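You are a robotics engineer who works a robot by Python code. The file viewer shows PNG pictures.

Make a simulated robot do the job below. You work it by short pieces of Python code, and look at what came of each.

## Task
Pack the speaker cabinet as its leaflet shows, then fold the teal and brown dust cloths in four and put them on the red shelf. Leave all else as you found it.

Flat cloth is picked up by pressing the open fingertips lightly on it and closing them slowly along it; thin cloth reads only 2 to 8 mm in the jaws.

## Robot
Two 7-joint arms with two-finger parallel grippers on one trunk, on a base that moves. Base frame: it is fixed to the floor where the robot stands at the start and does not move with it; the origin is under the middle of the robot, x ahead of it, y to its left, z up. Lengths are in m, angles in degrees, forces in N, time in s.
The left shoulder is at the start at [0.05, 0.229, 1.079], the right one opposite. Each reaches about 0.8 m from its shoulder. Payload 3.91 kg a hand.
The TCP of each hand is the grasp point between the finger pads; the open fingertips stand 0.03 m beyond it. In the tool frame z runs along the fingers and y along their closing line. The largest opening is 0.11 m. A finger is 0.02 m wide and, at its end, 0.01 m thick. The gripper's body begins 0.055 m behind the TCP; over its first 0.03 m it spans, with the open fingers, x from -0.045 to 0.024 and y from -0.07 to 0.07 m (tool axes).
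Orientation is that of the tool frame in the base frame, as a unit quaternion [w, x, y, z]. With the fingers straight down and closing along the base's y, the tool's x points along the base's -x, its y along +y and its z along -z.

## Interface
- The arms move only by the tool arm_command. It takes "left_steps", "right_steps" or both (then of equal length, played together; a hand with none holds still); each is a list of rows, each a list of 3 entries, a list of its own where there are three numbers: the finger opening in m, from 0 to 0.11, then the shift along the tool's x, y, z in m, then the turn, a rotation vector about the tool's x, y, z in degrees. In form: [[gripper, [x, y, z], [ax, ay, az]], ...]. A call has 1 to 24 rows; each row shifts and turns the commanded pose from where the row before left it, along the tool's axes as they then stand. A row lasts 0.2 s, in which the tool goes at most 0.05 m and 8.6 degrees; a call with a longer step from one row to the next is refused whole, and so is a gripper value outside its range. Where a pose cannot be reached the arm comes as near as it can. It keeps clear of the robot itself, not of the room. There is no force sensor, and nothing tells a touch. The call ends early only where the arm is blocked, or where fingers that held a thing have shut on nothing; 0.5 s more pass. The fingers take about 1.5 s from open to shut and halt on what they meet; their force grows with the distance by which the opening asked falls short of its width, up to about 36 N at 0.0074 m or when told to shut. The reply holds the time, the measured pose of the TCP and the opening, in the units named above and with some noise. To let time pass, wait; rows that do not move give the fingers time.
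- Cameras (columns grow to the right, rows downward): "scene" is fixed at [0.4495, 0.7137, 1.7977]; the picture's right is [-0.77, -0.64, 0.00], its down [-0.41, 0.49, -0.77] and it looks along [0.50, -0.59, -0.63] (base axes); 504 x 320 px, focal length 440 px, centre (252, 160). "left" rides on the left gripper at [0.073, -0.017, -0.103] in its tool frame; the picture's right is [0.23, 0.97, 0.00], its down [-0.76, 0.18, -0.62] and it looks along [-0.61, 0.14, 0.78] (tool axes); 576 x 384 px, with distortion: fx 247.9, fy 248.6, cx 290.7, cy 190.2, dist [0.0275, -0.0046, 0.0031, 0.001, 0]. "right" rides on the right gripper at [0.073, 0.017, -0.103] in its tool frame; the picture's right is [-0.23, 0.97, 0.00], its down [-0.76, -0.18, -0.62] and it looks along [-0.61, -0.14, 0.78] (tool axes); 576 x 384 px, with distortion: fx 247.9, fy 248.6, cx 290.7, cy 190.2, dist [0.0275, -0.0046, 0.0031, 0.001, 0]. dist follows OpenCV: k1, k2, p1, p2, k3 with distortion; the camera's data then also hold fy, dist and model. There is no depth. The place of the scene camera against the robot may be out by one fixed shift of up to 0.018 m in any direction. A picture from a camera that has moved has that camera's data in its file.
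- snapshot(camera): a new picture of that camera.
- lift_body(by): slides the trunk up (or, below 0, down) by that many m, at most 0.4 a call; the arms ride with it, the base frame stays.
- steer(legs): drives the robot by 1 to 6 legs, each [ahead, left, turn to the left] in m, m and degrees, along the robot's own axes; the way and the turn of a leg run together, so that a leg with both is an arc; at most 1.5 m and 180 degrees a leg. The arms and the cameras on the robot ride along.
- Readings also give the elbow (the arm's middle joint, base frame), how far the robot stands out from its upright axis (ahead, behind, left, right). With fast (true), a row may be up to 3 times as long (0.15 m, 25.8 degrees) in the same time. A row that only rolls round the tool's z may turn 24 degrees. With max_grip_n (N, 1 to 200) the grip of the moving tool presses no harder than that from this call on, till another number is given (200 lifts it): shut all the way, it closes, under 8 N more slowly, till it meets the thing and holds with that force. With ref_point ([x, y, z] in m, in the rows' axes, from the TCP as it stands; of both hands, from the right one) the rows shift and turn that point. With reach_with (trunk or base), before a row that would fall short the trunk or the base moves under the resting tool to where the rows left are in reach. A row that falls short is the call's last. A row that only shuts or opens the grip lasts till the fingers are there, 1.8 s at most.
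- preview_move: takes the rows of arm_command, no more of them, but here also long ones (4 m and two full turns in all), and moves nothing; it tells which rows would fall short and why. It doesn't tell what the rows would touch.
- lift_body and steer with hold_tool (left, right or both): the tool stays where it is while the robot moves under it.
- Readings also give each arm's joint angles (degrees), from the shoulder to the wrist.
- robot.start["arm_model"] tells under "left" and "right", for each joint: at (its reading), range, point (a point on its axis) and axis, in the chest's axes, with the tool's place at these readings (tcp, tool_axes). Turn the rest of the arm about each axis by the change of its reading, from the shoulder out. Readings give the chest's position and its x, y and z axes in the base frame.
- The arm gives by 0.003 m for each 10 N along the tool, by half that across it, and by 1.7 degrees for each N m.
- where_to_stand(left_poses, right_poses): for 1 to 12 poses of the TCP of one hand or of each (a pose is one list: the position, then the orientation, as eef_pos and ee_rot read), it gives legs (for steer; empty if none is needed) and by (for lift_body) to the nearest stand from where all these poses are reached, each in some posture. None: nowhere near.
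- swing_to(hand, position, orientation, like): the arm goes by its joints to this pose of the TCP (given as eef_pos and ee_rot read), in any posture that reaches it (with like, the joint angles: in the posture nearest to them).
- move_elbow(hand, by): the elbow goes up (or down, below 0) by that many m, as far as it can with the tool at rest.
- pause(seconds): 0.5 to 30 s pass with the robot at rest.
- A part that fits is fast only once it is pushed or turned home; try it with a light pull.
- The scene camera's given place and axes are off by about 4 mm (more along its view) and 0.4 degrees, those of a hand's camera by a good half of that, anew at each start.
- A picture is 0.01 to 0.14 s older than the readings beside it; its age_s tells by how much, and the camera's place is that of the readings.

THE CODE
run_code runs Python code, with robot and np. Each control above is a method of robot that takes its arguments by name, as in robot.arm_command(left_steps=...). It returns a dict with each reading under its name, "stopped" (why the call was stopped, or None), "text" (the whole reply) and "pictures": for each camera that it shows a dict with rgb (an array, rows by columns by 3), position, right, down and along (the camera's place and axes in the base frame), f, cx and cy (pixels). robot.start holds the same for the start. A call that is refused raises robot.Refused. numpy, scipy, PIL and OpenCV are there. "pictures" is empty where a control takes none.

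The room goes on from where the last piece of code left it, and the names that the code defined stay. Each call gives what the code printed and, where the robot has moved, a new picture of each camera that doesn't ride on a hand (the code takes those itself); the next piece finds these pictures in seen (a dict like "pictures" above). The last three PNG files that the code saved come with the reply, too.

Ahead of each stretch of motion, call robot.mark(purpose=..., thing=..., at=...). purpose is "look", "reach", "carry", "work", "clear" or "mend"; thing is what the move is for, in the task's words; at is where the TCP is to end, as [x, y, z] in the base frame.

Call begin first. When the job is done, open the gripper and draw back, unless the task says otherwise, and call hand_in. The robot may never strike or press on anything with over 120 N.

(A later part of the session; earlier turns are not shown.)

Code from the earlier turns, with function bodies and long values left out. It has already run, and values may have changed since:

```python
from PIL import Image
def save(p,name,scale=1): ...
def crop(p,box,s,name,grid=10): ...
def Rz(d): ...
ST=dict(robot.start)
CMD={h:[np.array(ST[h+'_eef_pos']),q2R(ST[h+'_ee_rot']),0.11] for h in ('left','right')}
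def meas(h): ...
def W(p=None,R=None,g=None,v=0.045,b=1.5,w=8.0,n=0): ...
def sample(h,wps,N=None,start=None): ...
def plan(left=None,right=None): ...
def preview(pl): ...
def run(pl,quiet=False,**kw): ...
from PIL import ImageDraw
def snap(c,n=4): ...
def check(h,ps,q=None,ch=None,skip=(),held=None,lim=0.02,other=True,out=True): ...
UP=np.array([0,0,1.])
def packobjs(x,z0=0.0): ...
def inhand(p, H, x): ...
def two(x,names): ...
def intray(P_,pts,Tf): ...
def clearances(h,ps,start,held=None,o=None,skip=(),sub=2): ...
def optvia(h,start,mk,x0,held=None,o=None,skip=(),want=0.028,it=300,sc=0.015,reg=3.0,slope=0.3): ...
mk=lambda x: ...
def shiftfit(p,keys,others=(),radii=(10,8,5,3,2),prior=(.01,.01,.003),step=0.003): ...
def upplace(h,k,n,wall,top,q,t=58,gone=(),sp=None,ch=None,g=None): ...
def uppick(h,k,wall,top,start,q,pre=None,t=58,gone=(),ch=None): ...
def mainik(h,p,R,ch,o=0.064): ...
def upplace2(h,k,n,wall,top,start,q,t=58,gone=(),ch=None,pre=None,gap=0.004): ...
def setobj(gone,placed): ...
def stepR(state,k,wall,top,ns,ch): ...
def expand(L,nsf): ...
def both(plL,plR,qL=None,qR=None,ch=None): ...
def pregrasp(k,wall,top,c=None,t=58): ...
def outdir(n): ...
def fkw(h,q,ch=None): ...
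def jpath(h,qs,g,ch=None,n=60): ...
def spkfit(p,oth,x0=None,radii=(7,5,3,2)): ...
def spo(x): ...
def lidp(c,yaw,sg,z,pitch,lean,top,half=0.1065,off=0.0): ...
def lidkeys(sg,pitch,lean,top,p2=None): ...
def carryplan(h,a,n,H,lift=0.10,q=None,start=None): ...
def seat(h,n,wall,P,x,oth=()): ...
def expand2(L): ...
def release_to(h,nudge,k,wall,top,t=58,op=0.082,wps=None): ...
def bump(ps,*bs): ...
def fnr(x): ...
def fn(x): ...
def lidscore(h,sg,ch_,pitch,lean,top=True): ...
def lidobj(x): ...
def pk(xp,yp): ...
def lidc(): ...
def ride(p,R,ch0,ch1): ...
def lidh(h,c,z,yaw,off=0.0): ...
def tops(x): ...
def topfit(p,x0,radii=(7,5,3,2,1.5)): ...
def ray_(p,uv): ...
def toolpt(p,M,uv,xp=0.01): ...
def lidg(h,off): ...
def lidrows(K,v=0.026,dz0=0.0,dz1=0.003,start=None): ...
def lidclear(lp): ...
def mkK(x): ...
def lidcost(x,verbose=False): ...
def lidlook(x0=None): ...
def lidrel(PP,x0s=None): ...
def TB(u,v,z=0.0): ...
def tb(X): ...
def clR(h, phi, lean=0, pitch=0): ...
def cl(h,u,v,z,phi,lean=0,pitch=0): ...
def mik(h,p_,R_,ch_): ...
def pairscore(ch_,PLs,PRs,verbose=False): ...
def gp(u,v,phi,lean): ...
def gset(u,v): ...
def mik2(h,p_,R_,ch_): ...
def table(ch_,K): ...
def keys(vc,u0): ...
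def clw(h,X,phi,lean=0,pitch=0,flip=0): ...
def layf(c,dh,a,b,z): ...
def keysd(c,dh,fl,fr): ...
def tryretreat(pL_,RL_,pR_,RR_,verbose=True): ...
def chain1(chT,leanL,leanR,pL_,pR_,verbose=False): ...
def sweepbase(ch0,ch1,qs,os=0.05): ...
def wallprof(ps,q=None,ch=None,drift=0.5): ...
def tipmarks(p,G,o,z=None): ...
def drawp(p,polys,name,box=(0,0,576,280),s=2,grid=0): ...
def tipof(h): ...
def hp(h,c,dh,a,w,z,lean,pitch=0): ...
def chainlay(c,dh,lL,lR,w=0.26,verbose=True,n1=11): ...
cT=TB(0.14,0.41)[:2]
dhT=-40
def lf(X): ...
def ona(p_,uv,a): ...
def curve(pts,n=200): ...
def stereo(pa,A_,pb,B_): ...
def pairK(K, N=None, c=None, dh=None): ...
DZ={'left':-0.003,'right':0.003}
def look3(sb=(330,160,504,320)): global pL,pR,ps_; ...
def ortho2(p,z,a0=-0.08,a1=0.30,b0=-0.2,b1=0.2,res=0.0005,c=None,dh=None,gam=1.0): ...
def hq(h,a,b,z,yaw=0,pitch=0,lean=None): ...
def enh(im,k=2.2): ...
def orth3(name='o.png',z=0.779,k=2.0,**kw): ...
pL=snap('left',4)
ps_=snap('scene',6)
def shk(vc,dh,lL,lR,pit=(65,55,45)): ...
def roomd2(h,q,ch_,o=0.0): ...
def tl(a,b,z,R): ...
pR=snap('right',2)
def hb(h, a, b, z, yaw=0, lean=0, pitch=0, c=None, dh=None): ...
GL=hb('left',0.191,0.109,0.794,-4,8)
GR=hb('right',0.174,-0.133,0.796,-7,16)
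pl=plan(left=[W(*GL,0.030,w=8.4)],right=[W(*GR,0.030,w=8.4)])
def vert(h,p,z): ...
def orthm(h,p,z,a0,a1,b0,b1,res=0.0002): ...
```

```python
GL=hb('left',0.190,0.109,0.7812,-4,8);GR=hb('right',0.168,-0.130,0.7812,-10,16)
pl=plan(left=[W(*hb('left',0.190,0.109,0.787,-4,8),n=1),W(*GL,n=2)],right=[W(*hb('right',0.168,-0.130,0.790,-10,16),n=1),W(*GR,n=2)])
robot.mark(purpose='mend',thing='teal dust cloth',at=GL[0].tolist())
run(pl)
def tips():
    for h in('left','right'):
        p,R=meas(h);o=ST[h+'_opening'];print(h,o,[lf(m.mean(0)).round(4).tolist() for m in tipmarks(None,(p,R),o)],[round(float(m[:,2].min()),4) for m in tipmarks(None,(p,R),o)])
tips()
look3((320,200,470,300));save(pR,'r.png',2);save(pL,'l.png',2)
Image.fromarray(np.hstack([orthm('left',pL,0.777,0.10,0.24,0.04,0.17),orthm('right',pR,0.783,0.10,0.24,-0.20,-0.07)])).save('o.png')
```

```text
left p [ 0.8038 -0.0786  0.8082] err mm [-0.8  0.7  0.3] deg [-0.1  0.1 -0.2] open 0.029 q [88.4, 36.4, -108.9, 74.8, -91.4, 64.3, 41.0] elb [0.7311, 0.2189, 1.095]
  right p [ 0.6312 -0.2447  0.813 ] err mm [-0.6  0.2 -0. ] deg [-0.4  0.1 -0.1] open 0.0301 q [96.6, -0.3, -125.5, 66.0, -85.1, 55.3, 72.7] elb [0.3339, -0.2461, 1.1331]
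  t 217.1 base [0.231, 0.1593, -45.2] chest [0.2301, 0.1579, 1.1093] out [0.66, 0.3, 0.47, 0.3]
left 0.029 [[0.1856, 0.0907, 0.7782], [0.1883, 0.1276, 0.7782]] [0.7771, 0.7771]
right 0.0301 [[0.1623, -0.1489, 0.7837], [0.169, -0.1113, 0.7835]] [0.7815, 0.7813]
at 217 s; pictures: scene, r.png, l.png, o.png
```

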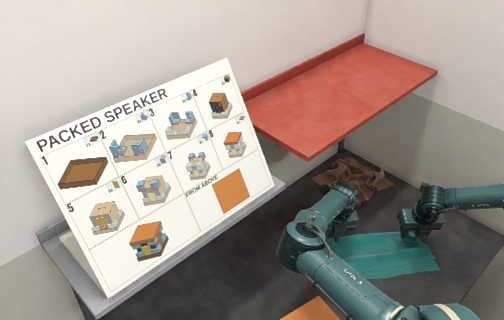

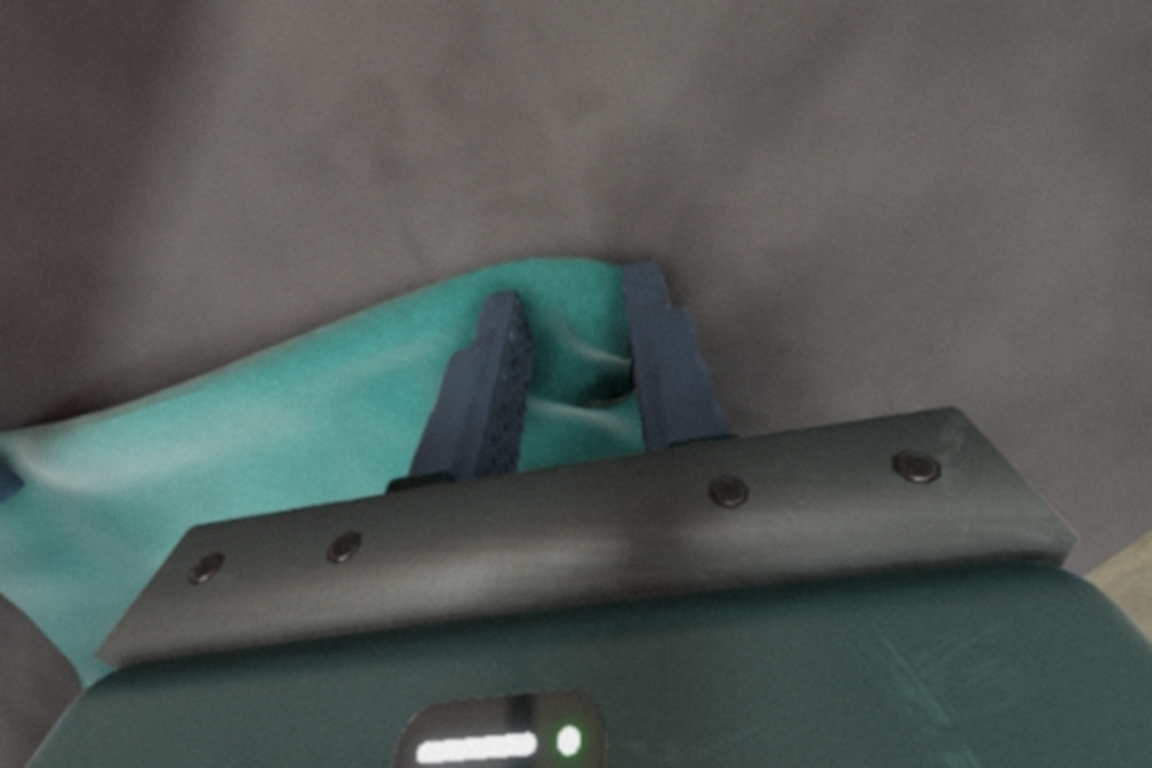

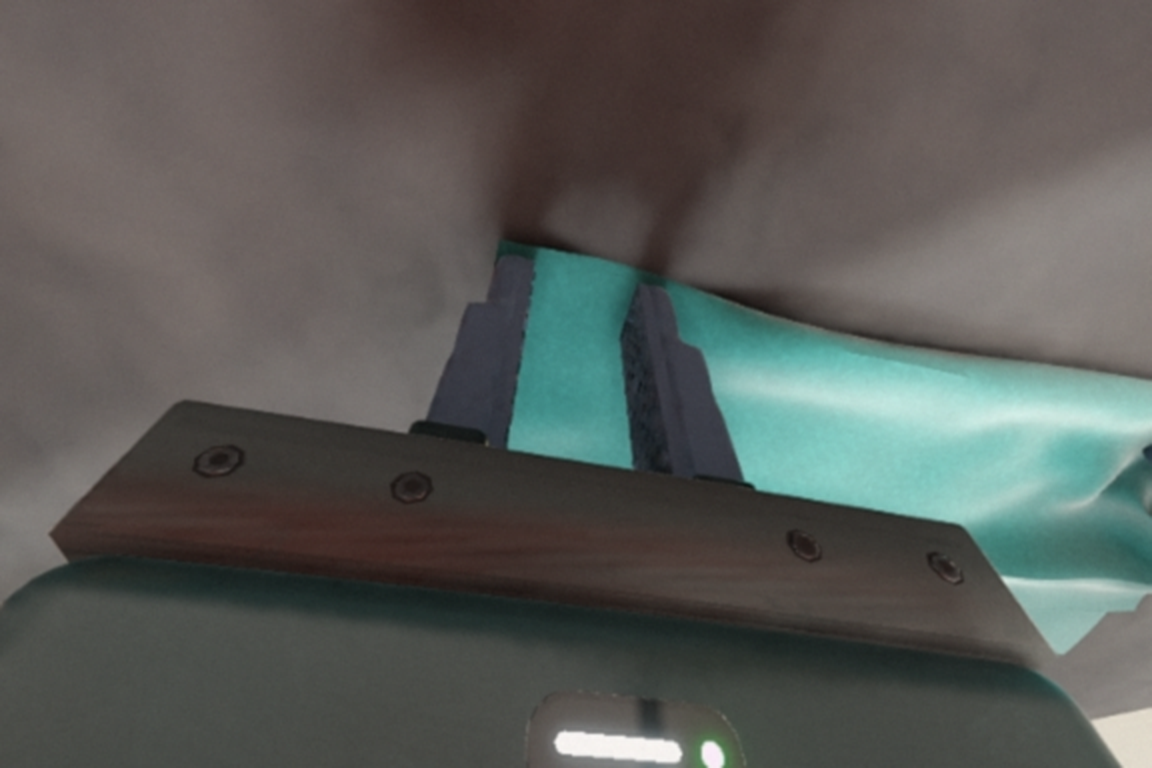

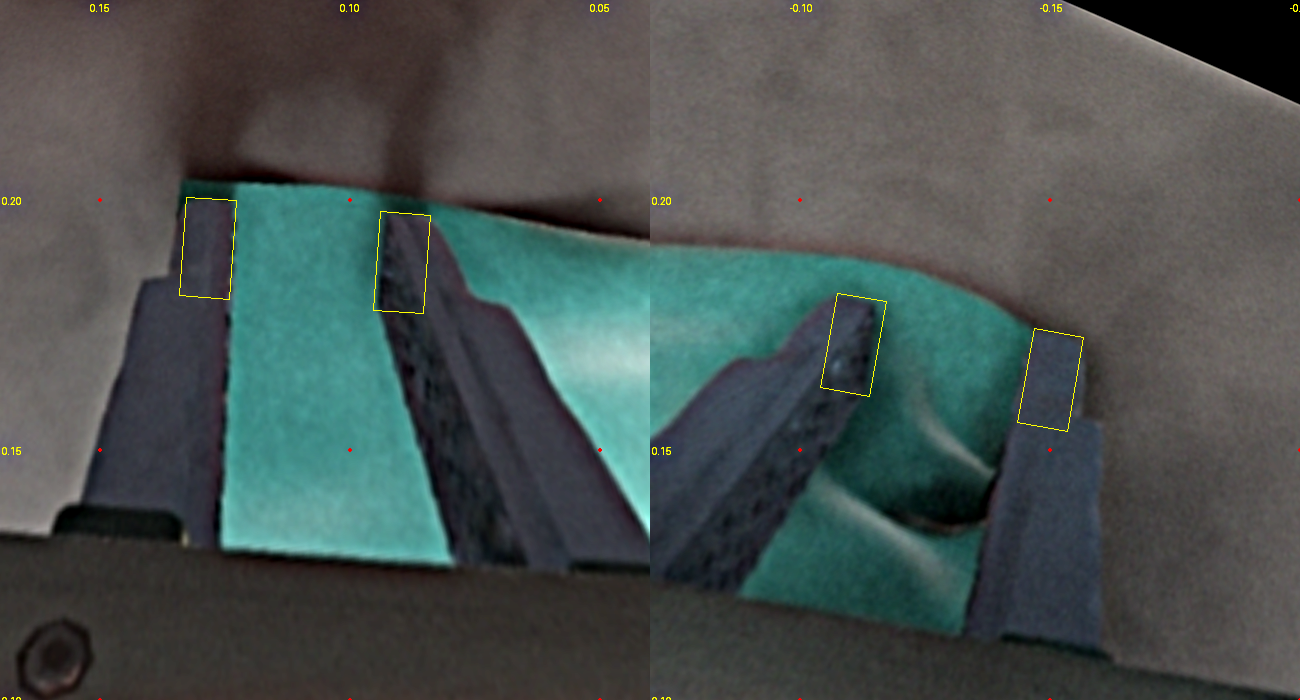

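```python
pl={}
for h,sg,dz in(('left',-1,0.0012),('right',1,0.0015)):
    p,R,_=CMD[h];y=R[:,1]*np.sign(R[:,1]@(Rz(dhT)@[0,1,0]))*sg;ps=[(p-UP*dz,R,0.030)]
    for o,s in((0.024,0.004),(0.018,0.0075),(0.012,0.0105),(0,0.0135),(0,0.0135)):
        ps.append((p-UP*dz+y*s,R,o))
    pl[h]=ps
robot.mark(purpose='mend',thing='teal dust cloth',at=pl['left'][-1][0].tolist())
run(pl);tips()
look3((320,200,470,300));save(pR,'r.png',2);save(pL,'l.png',2)
orth3(a0=0.0,a1=0.27,b0=-0.22,b1=0.2)
```

```text
left p [ 0.7941 -0.0883  0.808 ] err mm [-1.1  0.8  1.3] deg [-0.3 -0.2 -0.2] open 0.0 q [88.3, 35.0, -108.8, 75.1, -92.0, 64.3, 42.9] elb [0.7291, 0.2111, 1.0949]
  right p [ 0.6421 -0.2365  0.8131] err mm [-0.  -0.3  1.6] deg [-0.5  0.3 -0.3] open 0.0024 q [95.5, -2.7, -124.9, 62.6, -84.4, 56.6, 71.9] elb [0.3431, -0.236, 1.1271]
  t 218.3 base [0.231, 0.1593, -45.2] chest [0.2299, 0.1582, 1.1093] out [0.66, 0.3, 0.46, 0.3]
left 0.0 [[0.1856, 0.0915, 0.778], [0.1862, 0.0995, 0.778]] [0.7769, 0.7769]
right 0.0024 [[0.1677, -0.1221, 0.7838], [0.1696, -0.1118, 0.7837]] [0.7815, 0.7814]
at 218 s; pictures: scene, r.png, l.png, o.png
```

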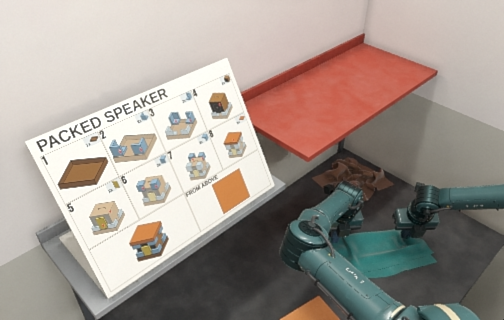

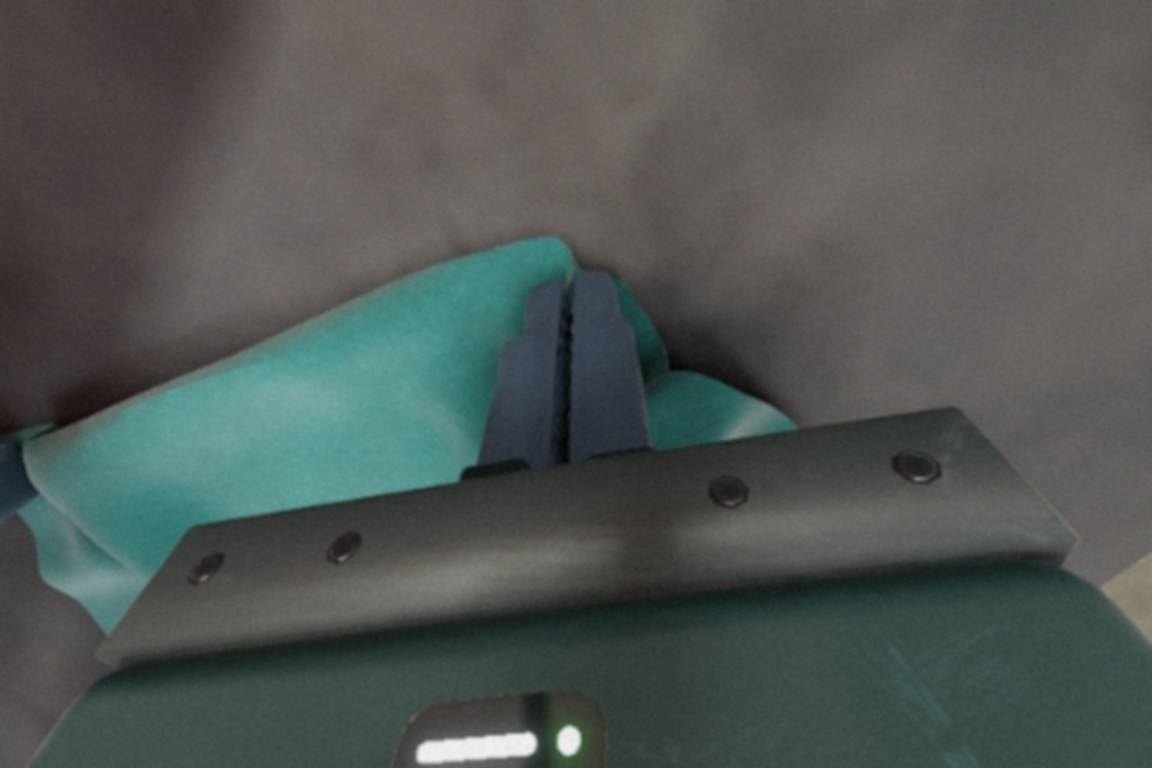

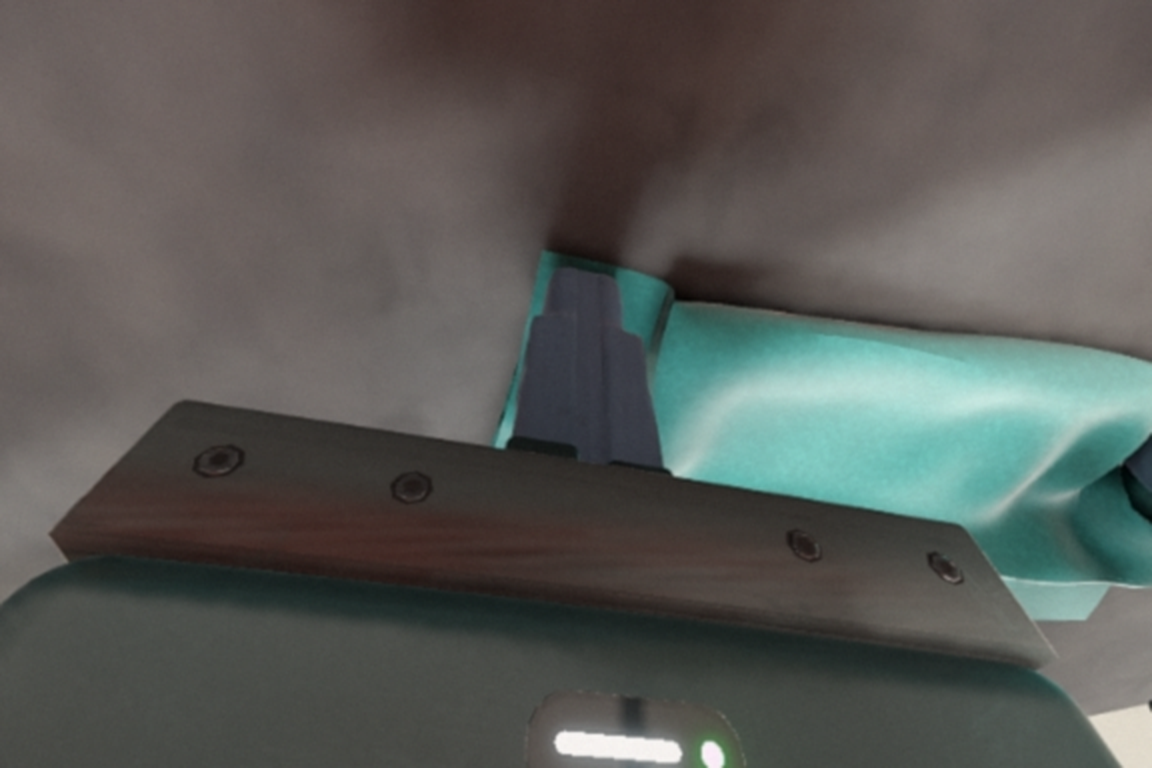

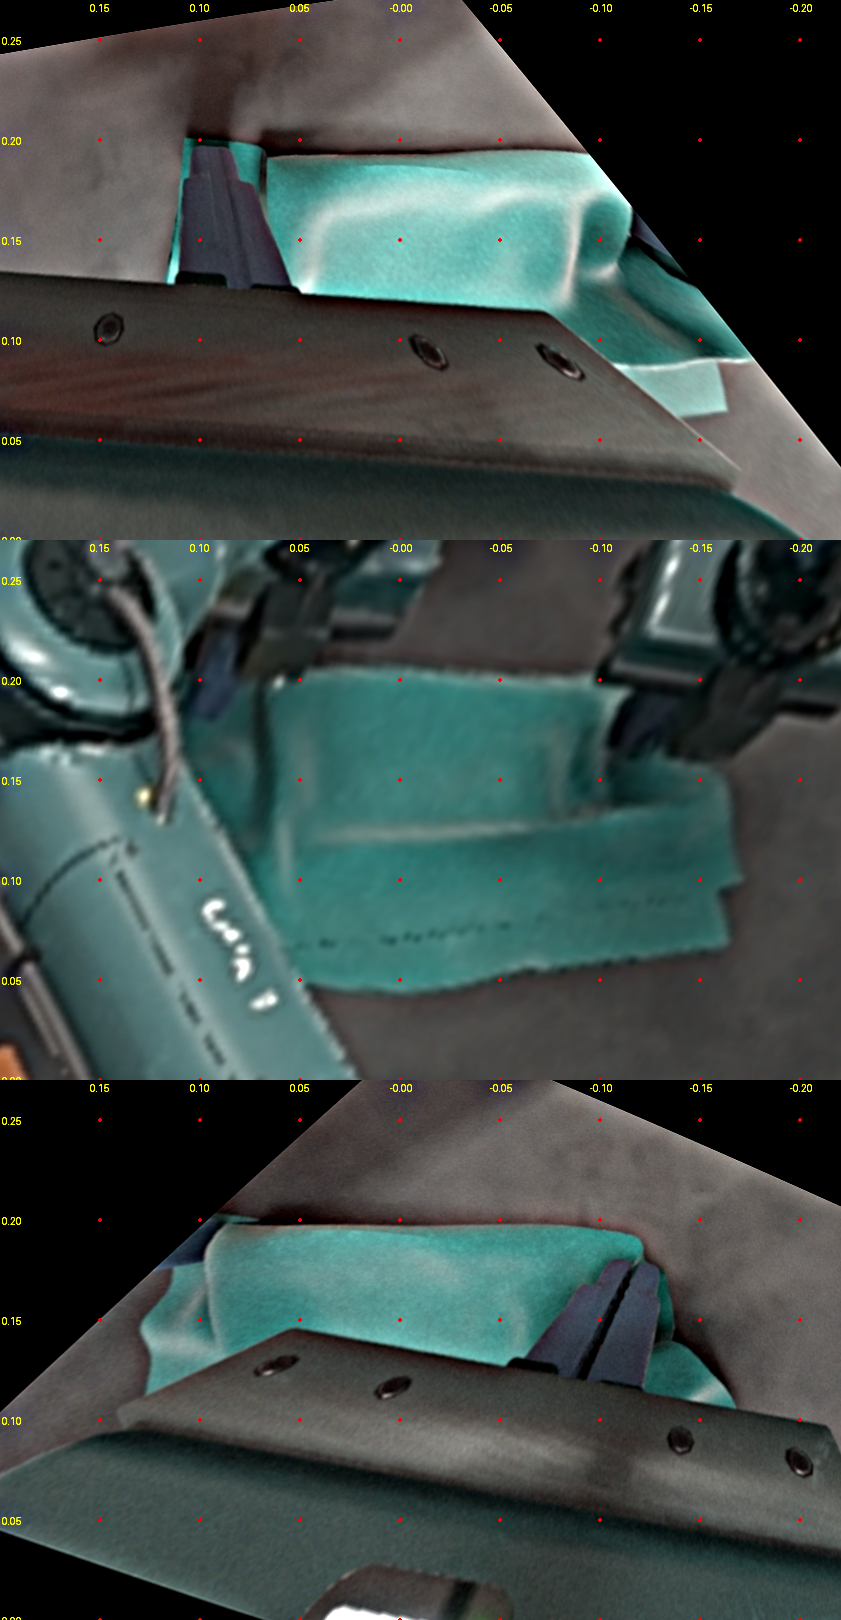

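```python
h='left';tL=lf(tipof(h));RL0=CMD[h][1];print(tL)
GL=hb('left',0.183,0.058,0.7835,-2,8)
ps=[(tl(tL[0],tL[1],tL[2]+0.014,RL0),RL0,0.0),(tl(tL[0]-0.001,tL[1]-0.004,tL[2]+0.028,RL0),RL0,0.042),(hb(h,0.185,0.075,0.810,-3,8)+(0.042,)),(hb(h,0.184,0.062,0.809,-2,8)+(0.042,)),(hb(h,0.183,0.058,0.803,-2,8)+(0.042,))]
robot.mark(purpose='mend',thing='teal dust cloth',at=GL[0].tolist())
run({h:ps})
look3((320,200,470,300));save(pR,'r.png',2);save(pL,'l.png',2)
Image.fromarray(np.hstack([orthm('left',pL,0.777,0.10,0.24,0.0,0.13),orthm('left',pL,0.79,0.10,0.24,0.0,0.13)])).save('o.png')
```

```text
[0.18905829 0.09553289 0.777     ]
  left p [ 0.7648 -0.1133  0.8293] err mm [-1.5  0.7 -0.4] deg [-0.  -0.1 -0.1] open 0.0423 q [91.1, 31.1, -109.3, 76.7, -91.1, 66.7, 49.9] elb [0.7239, 0.19, 1.108]
  t 219.8 base [0.231, 0.1593, -45.2] chest [0.23, 0.158, 1.1098] out [0.65, 0.3, 0.44, 0.3]
at 220 s; pictures: scene, r.png, l.png, o.png
```

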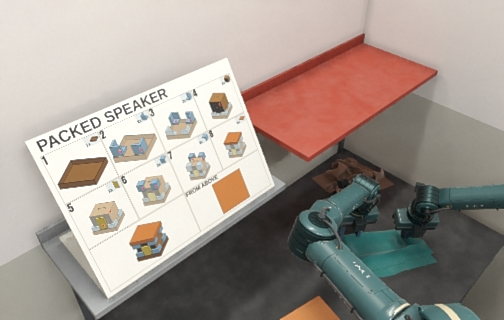

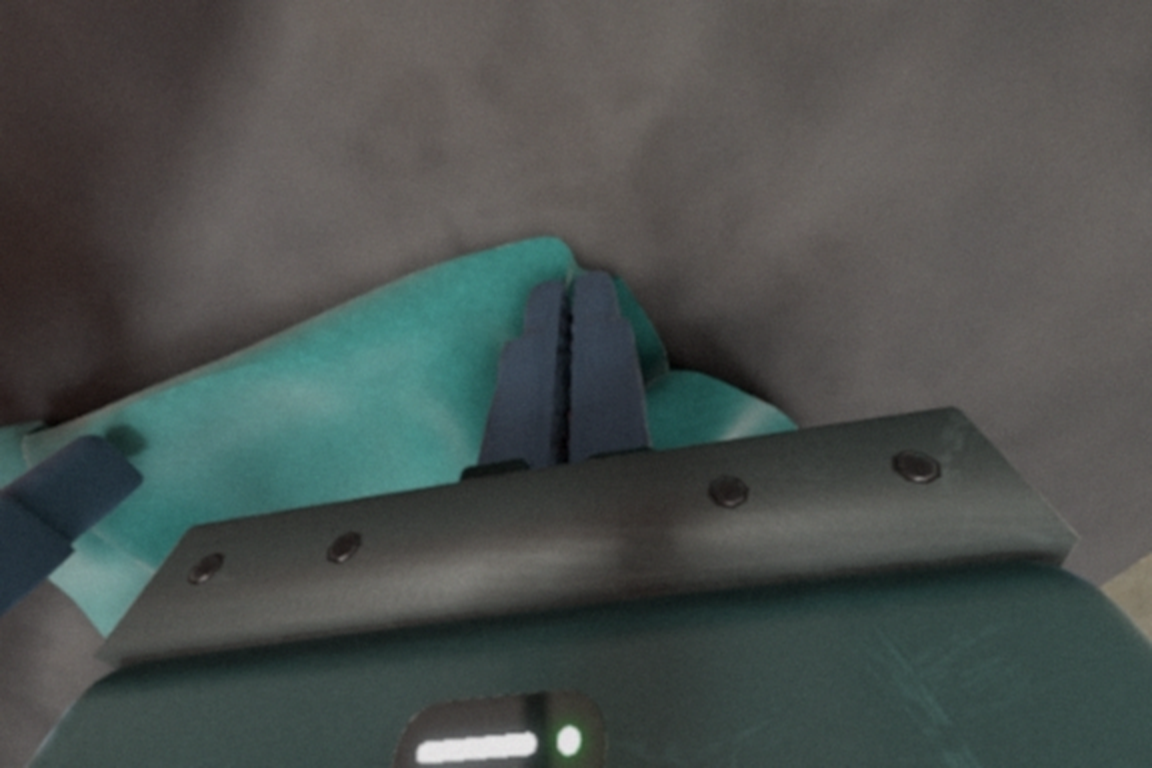

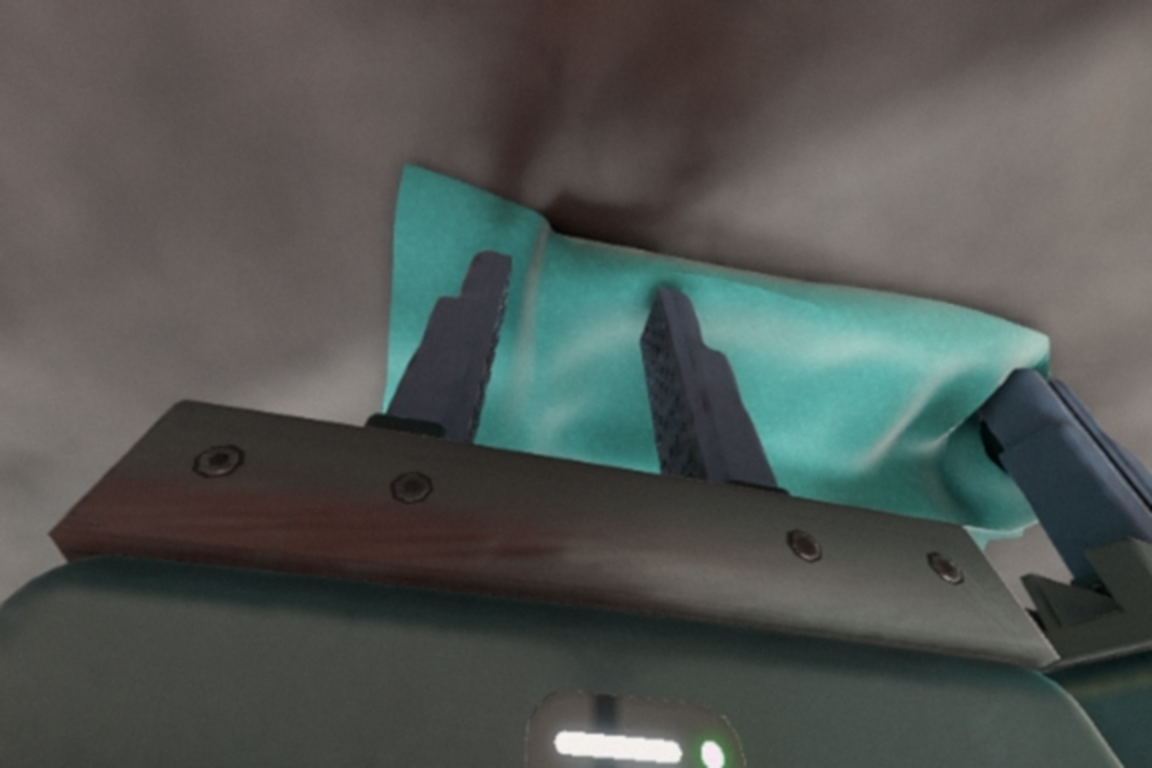

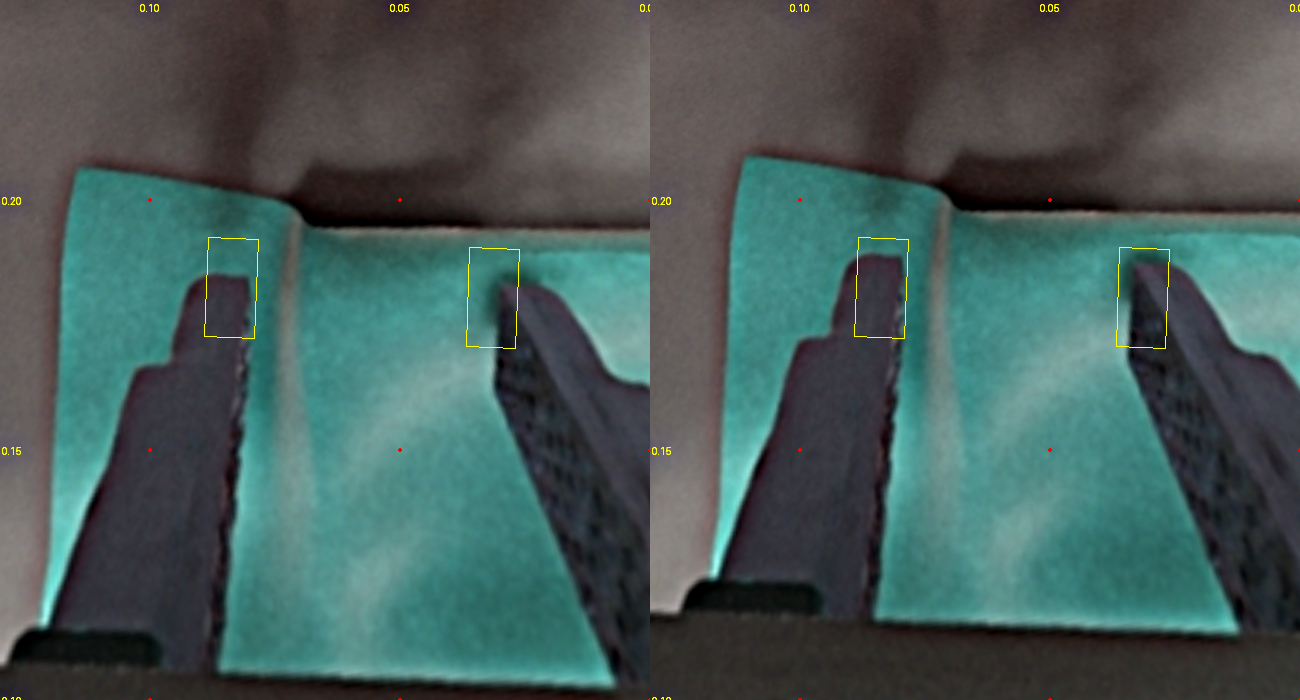

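```python
h='left'
ps=[hb(h,0.186,0.064,0.795,-3,8)+(0.048,),hb(h,0.187,0.065,0.786,-3,8)+(0.048,),hb(h,0.187,0.065,0.7815,-3,8)+(0.048,),hb(h,0.187,0.065,0.7798,-3,8)+(0.048,)]
robot.mark(purpose='mend',thing='teal dust cloth',at=ps[-1][0].tolist())
run({h:ps});tips()
pL=snap('left',2);save(pL,'l0.png',2)
p,R,_=CMD[h];y=-R[:,1]*np.sign(R[:,1]@(Rz(dhT)@[0,1,0]))
ps=[(p+y*s,R,o) for o,s in((0.041,0.001),(0.034,0.002),(0.027,0.003),(0.020,0.004),(0.013,0.005),(0,0.006),(0,0.006))]
run({h:ps});tips()
look3((320,200,470,300));save(pL,'l.png',2)
orth3(a0=0.0,a1=0.27,b0=-0.22,b1=0.2)
```

```text
left p [ 0.773  -0.1109  0.8079] err mm [-1.   0.3  1.4] deg [-0.2  0.2  0. ] open 0.0483 q [88.5, 30.8, -109.5, 74.0, -91.5, 64.4, 47.2] elb [0.7229, 0.189, 1.0961]
  t 220.9 base [0.231, 0.1593, -45.2] chest [0.2298, 0.1581, 1.1098] out [0.66, 0.3, 0.44, 0.3]
left 0.0483 [[0.1827, 0.0364, 0.7781], [0.1856, 0.0927, 0.7778]] [0.7769, 0.7766]
right 0.0024 [[0.1677, -0.1218, 0.7839], [0.1695, -0.1115, 0.7838]] [0.7816, 0.7815]
  left p [ 0.7686 -0.1143  0.8078] err mm [-1.3  1.3  1.3] deg [-0.1 -0.1 -0. ] open 0.0042 q [88.5, 30.2, -109.6, 74.2, -92.0, 64.5, 48.1] elb [0.7219, 0.186, 1.0959]
  t 229.4 base [0.231, 0.1593, -45.2] chest [0.23, 0.1581, 1.1098] out [0.66, 0.3, 0.44, 0.3]
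left 0.0042 [[0.1827, 0.0532, 0.7778], [0.1833, 0.0654, 0.7778]] [0.7767, 0.7767]
right 0.0024 [[0.1679, -0.1219, 0.7838], [0.1697, -0.1116, 0.7837]] [0.7815, 0.7814]
at 229 s; pictures: scene, a.png, l.png, o.png
```

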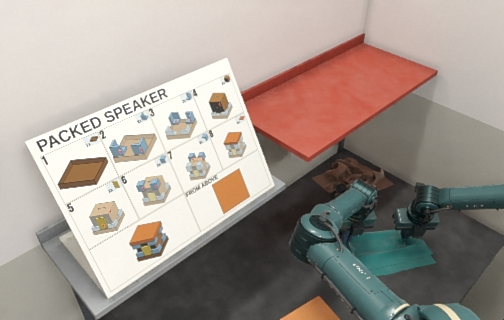

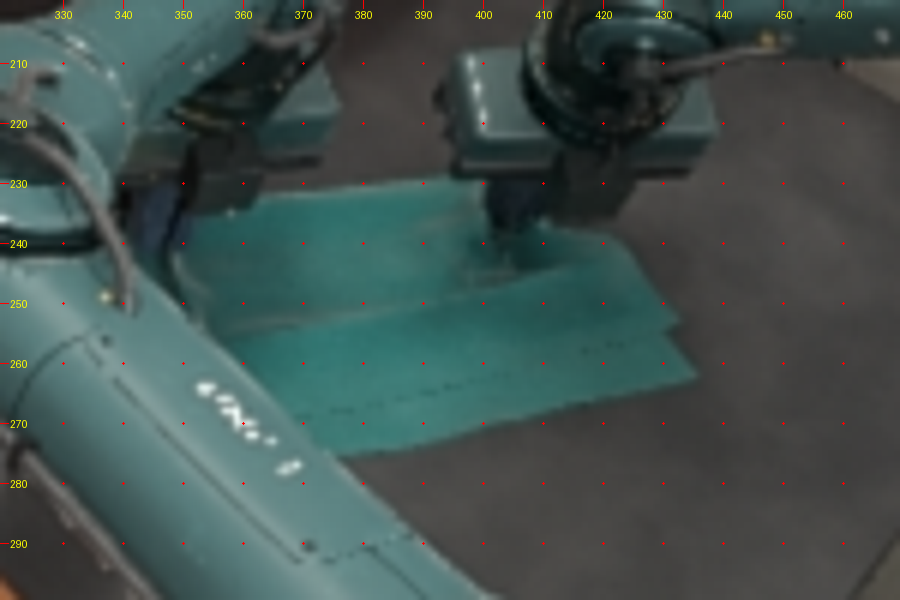

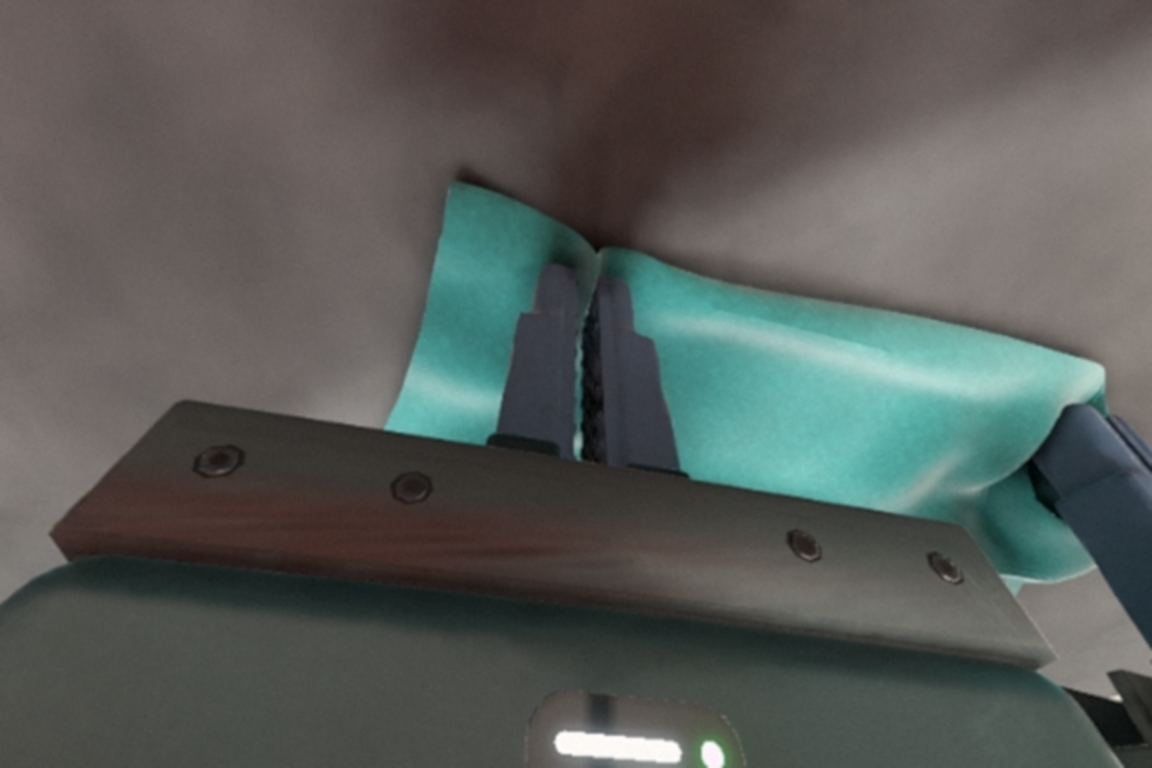

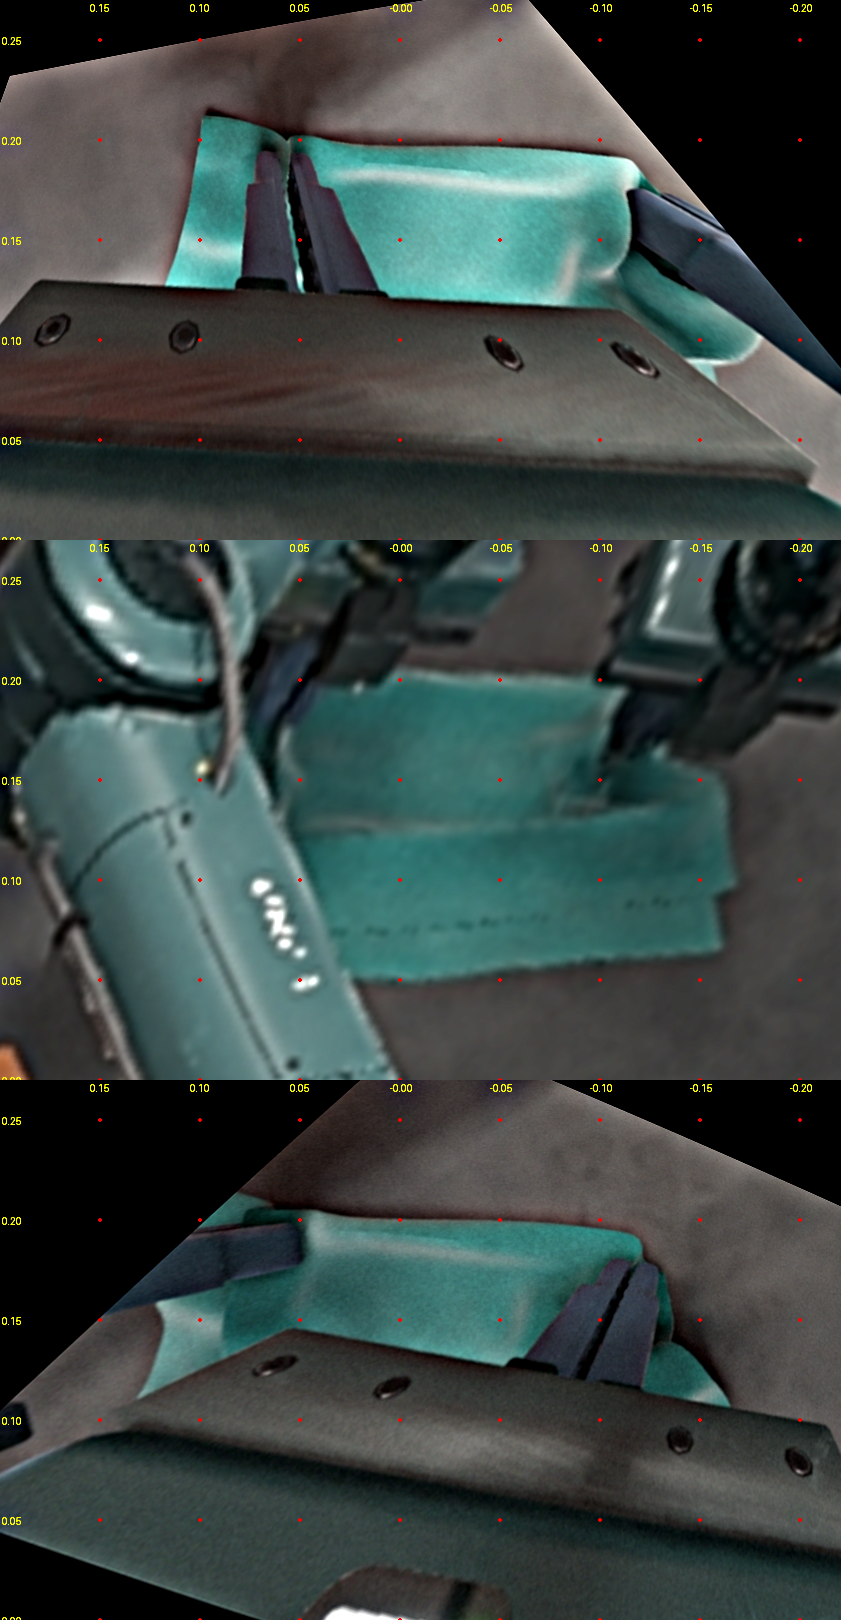

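```python
tL=lf(tipof('left'));tR=lf(tipof('right'));print(tL,tR)
KL=[(0.180,0.060,0.82,-2,12),(0.15,0.061,0.89,0,20),(0.10,0.062,0.945,0,26)]
KR=[(0.170,-0.118,0.82,-7,18),(0.147,-0.117,0.89,-3,22),(0.10,-0.117,0.945,0,26)]
pl=plan(left=[W(*hb('left',*k),v=v) for k,v in zip(KL,(0.02,0.03,0.03))],right=[W(*hb('right',*k),v=v) for k,v in zip(KR,(0.02,0.03,0.03))])
for h in pl: check(h,pl[h],skip=('table',),other=False)
both(pl['left'],pl['right']);print(wallprof(pl['right'],drift=0.7))
print([round(float(np.linalg.norm(a[0]+0.03*a[1][:,2]-b[0]-0.03*b[1][:,2])),3) for a,b in zip(pl['left'],pl['right'])])
robot.mark(purpose='mend',thing='teal dust cloth',at=pl['left'][-1][0].tolist())
run(pl)
look3((300,160,470,300));save(pR,'r.png',2);save(pL,'l.png',2);crop(ps_,(300,160,470,300),6,'a.png',10)
```

```text
[0.18668598 0.05900822 0.7768    ] [ 0.17034425 -0.1167051   0.7827    ]
  left n 8 ikerr 0.0000 margin [60. 55. 37. 27. 59. 41. 94.] qend [ 110.   47. -108.  117. -105.   74.   78.] {}
  right n 8 ikerr 0.0000 margin [49. 22. 23. 46. 76. 56. 90.] qend [ 121.   10. -120.   98.  -88.   59.   82.] {}
  arms apart 0.052 0
[0.14, 0.135, 0.13, 0.125, 0.121, 0.118, 0.115, 0.113]
[0.177, 0.178, 0.178, 0.178, 0.178, 0.178, 0.179, 0.179]
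  left p [ 0.6982 -0.0511  0.969 ] err mm [-0.2  0.8  0. ] deg [-0.1 -0.  -0. ] open 0.0042 q [110.0, 47.3, -107.6, 117.7, -105.0, 74.7, 78.0] elb [0.73, 0.285, 1.1799]
  right p [ 0.5827 -0.1876  0.9743] err mm [-0.6  1.5 -0.7] deg [-0.5 -0.1 -0.2] open 0.0024 q [120.8, 9.6, -118.7, 98.8, -89.8, 59.8, 83.6] elb [0.269, -0.2551, 1.2592]
  t 231.5 base [0.231, 0.1593, -45.2] chest [0.2304, 0.1576, 1.1096] out [0.53, 0.3, 0.51, 0.32]
at 233 s; pictures: scene, r.png, l.png, a.png
```

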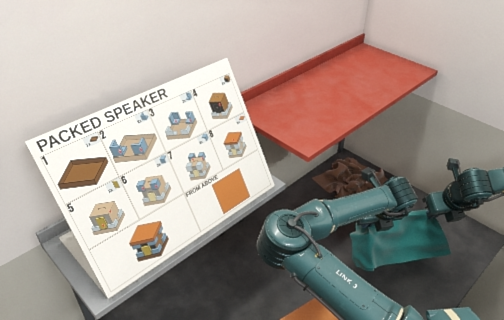

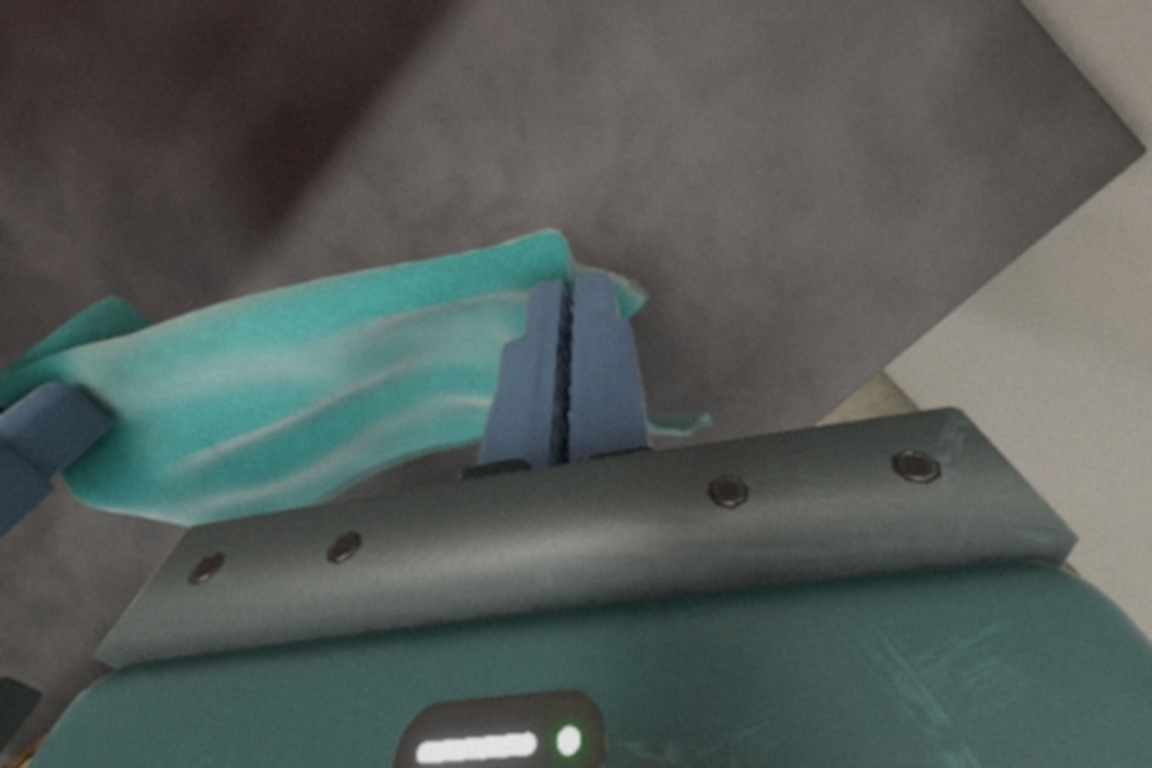

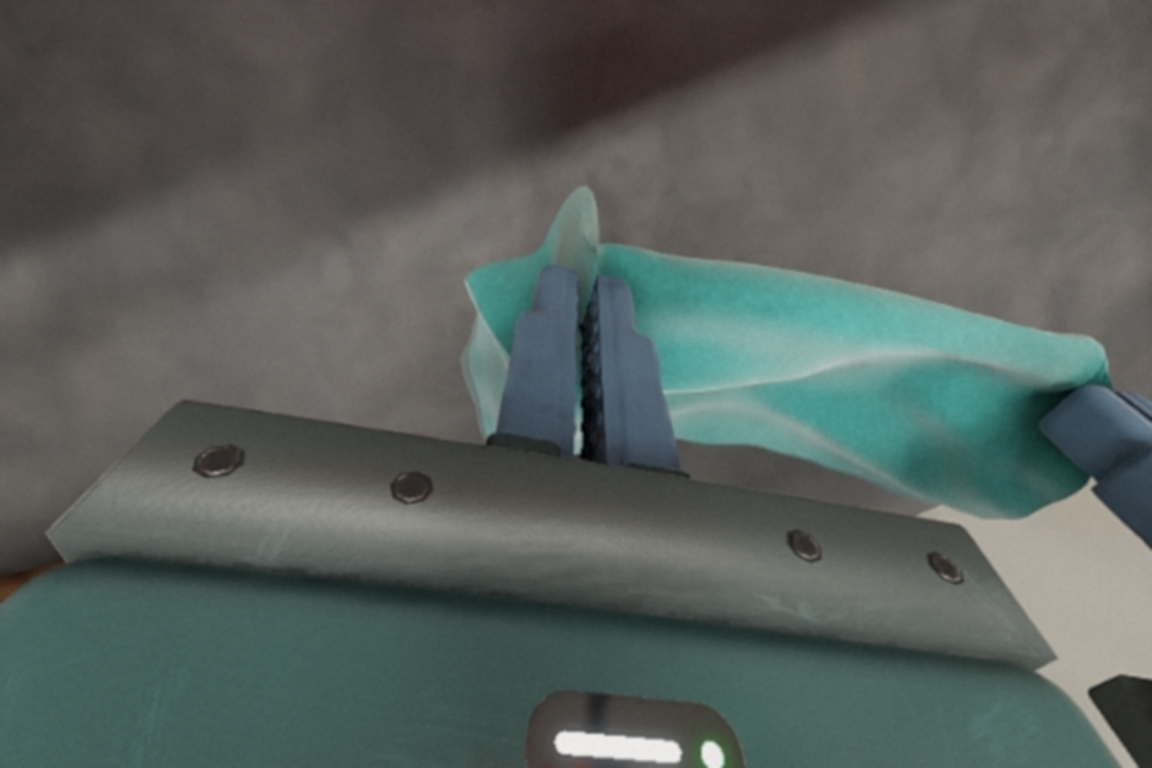

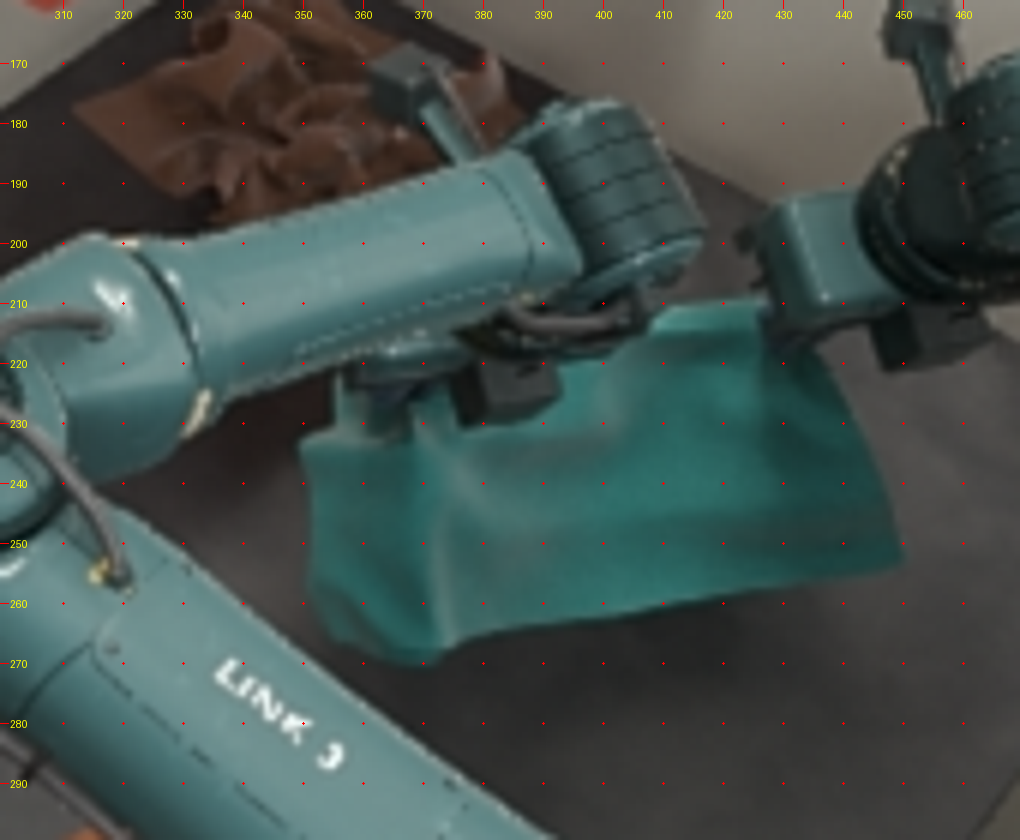

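```python
K=[(0.02,0.935,10,16,0.035,1.0),(0.075,0.902,10,16,0.025,1.5),(0.145,0.848,10,17,0.025,1.5),(0.205,0.800,9,18,0.025,1.5),(0.216,0.786,8,18,0.01,1.0)]
pl=plan(left=[W(*hb('left',k[0],0.062,k[1],0,k[2]),v=k[4],b=k[5]) for k in K],right=[W(*hb('right',k[0]-0.003,-0.117,k[1],0,k[3]),v=k[4],b=k[5]) for k in K])
for h in pl: check(h,pl[h],skip=('table',),other=False)
both(pl['left'],pl['right']);print(wallprof(pl['right'],drift=0.7))
print([round(float(np.linalg.norm(a[0]+0.03*a[1][:,2]-b[0]-0.03*b[1][:,2])),3) for a,b in zip(pl['left'],pl['right'])]);print(preview(pl)[:300])
```

```text
left n 14 ikerr 0.0001 margin [59. 49. 37. 24. 67. 35. 95.] qend [  88.   26. -109.   64.  -89.   66.   44.] {}
  right n 14 ikerr 0.0001 margin [48. 19. 25. 38. 78. 52. 88.] qend [  92.   -4. -121.   51.  -83.   55.   52.] {}
  arms apart 0.059 13
[0.113, 0.11, 0.108, 0.107, 0.107, 0.107, 0.109, 0.112, 0.115, 0.121, 0.128, 0.136, 0.142, 0.147]
[0.179, 0.179, 0.179, 0.179, 0.179, 0.179, 0.179, 0.179, 0.179, 0.179, 0.179, 0.179, 0.179, 0.179]
every row is in reach
at 234 s; pictures: scene
```

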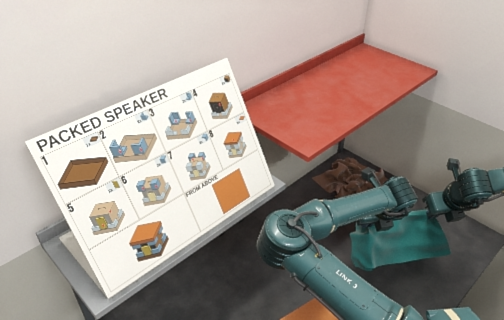

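```python
robot.mark(purpose='mend',thing='teal dust cloth',at=pl['left'][-1][0].tolist())
run(pl);tips()
look3((300,180,470,300));save(pR,'r.png',2);save(pL,'l.png',2)
orth3(a0=0.03,a1=0.30,b0=-0.22,b1=0.2)
```

```text
left p [ 0.7928 -0.1313  0.8125] err mm [-1.3  1.  -0.2] deg [-0.1  0.1 -0.1] open 0.0042 q [88.0, 26.2, -108.8, 64.1, -88.6, 65.6, 44.2] elb [0.7149, 0.166, 1.0932]
  right p [ 0.6724 -0.2642  0.8182] err mm [-0.4 -0.   0.7] deg [-0.2 -0.1 -0.2] open 0.0024 q [91.6, -3.8, -121.2, 51.2, -83.6, 55.3, 52.8] elb [0.3471, -0.2311, 1.108]
  t 236.9 base [0.231, 0.1593, -45.2] chest [0.2301, 0.158, 1.1094] out [0.69, 0.3, 0.42, 0.3]
left 0.0042 [[0.2124, 0.0557, 0.7825], [0.2124, 0.0679, 0.7825]] [0.7814, 0.7814]
right 0.0024 [[0.2108, -0.1226, 0.7891], [0.2109, -0.1122, 0.7891]] [0.7866, 0.7866]
at 237 s; pictures: scene, r.png, l.png, o.png
```

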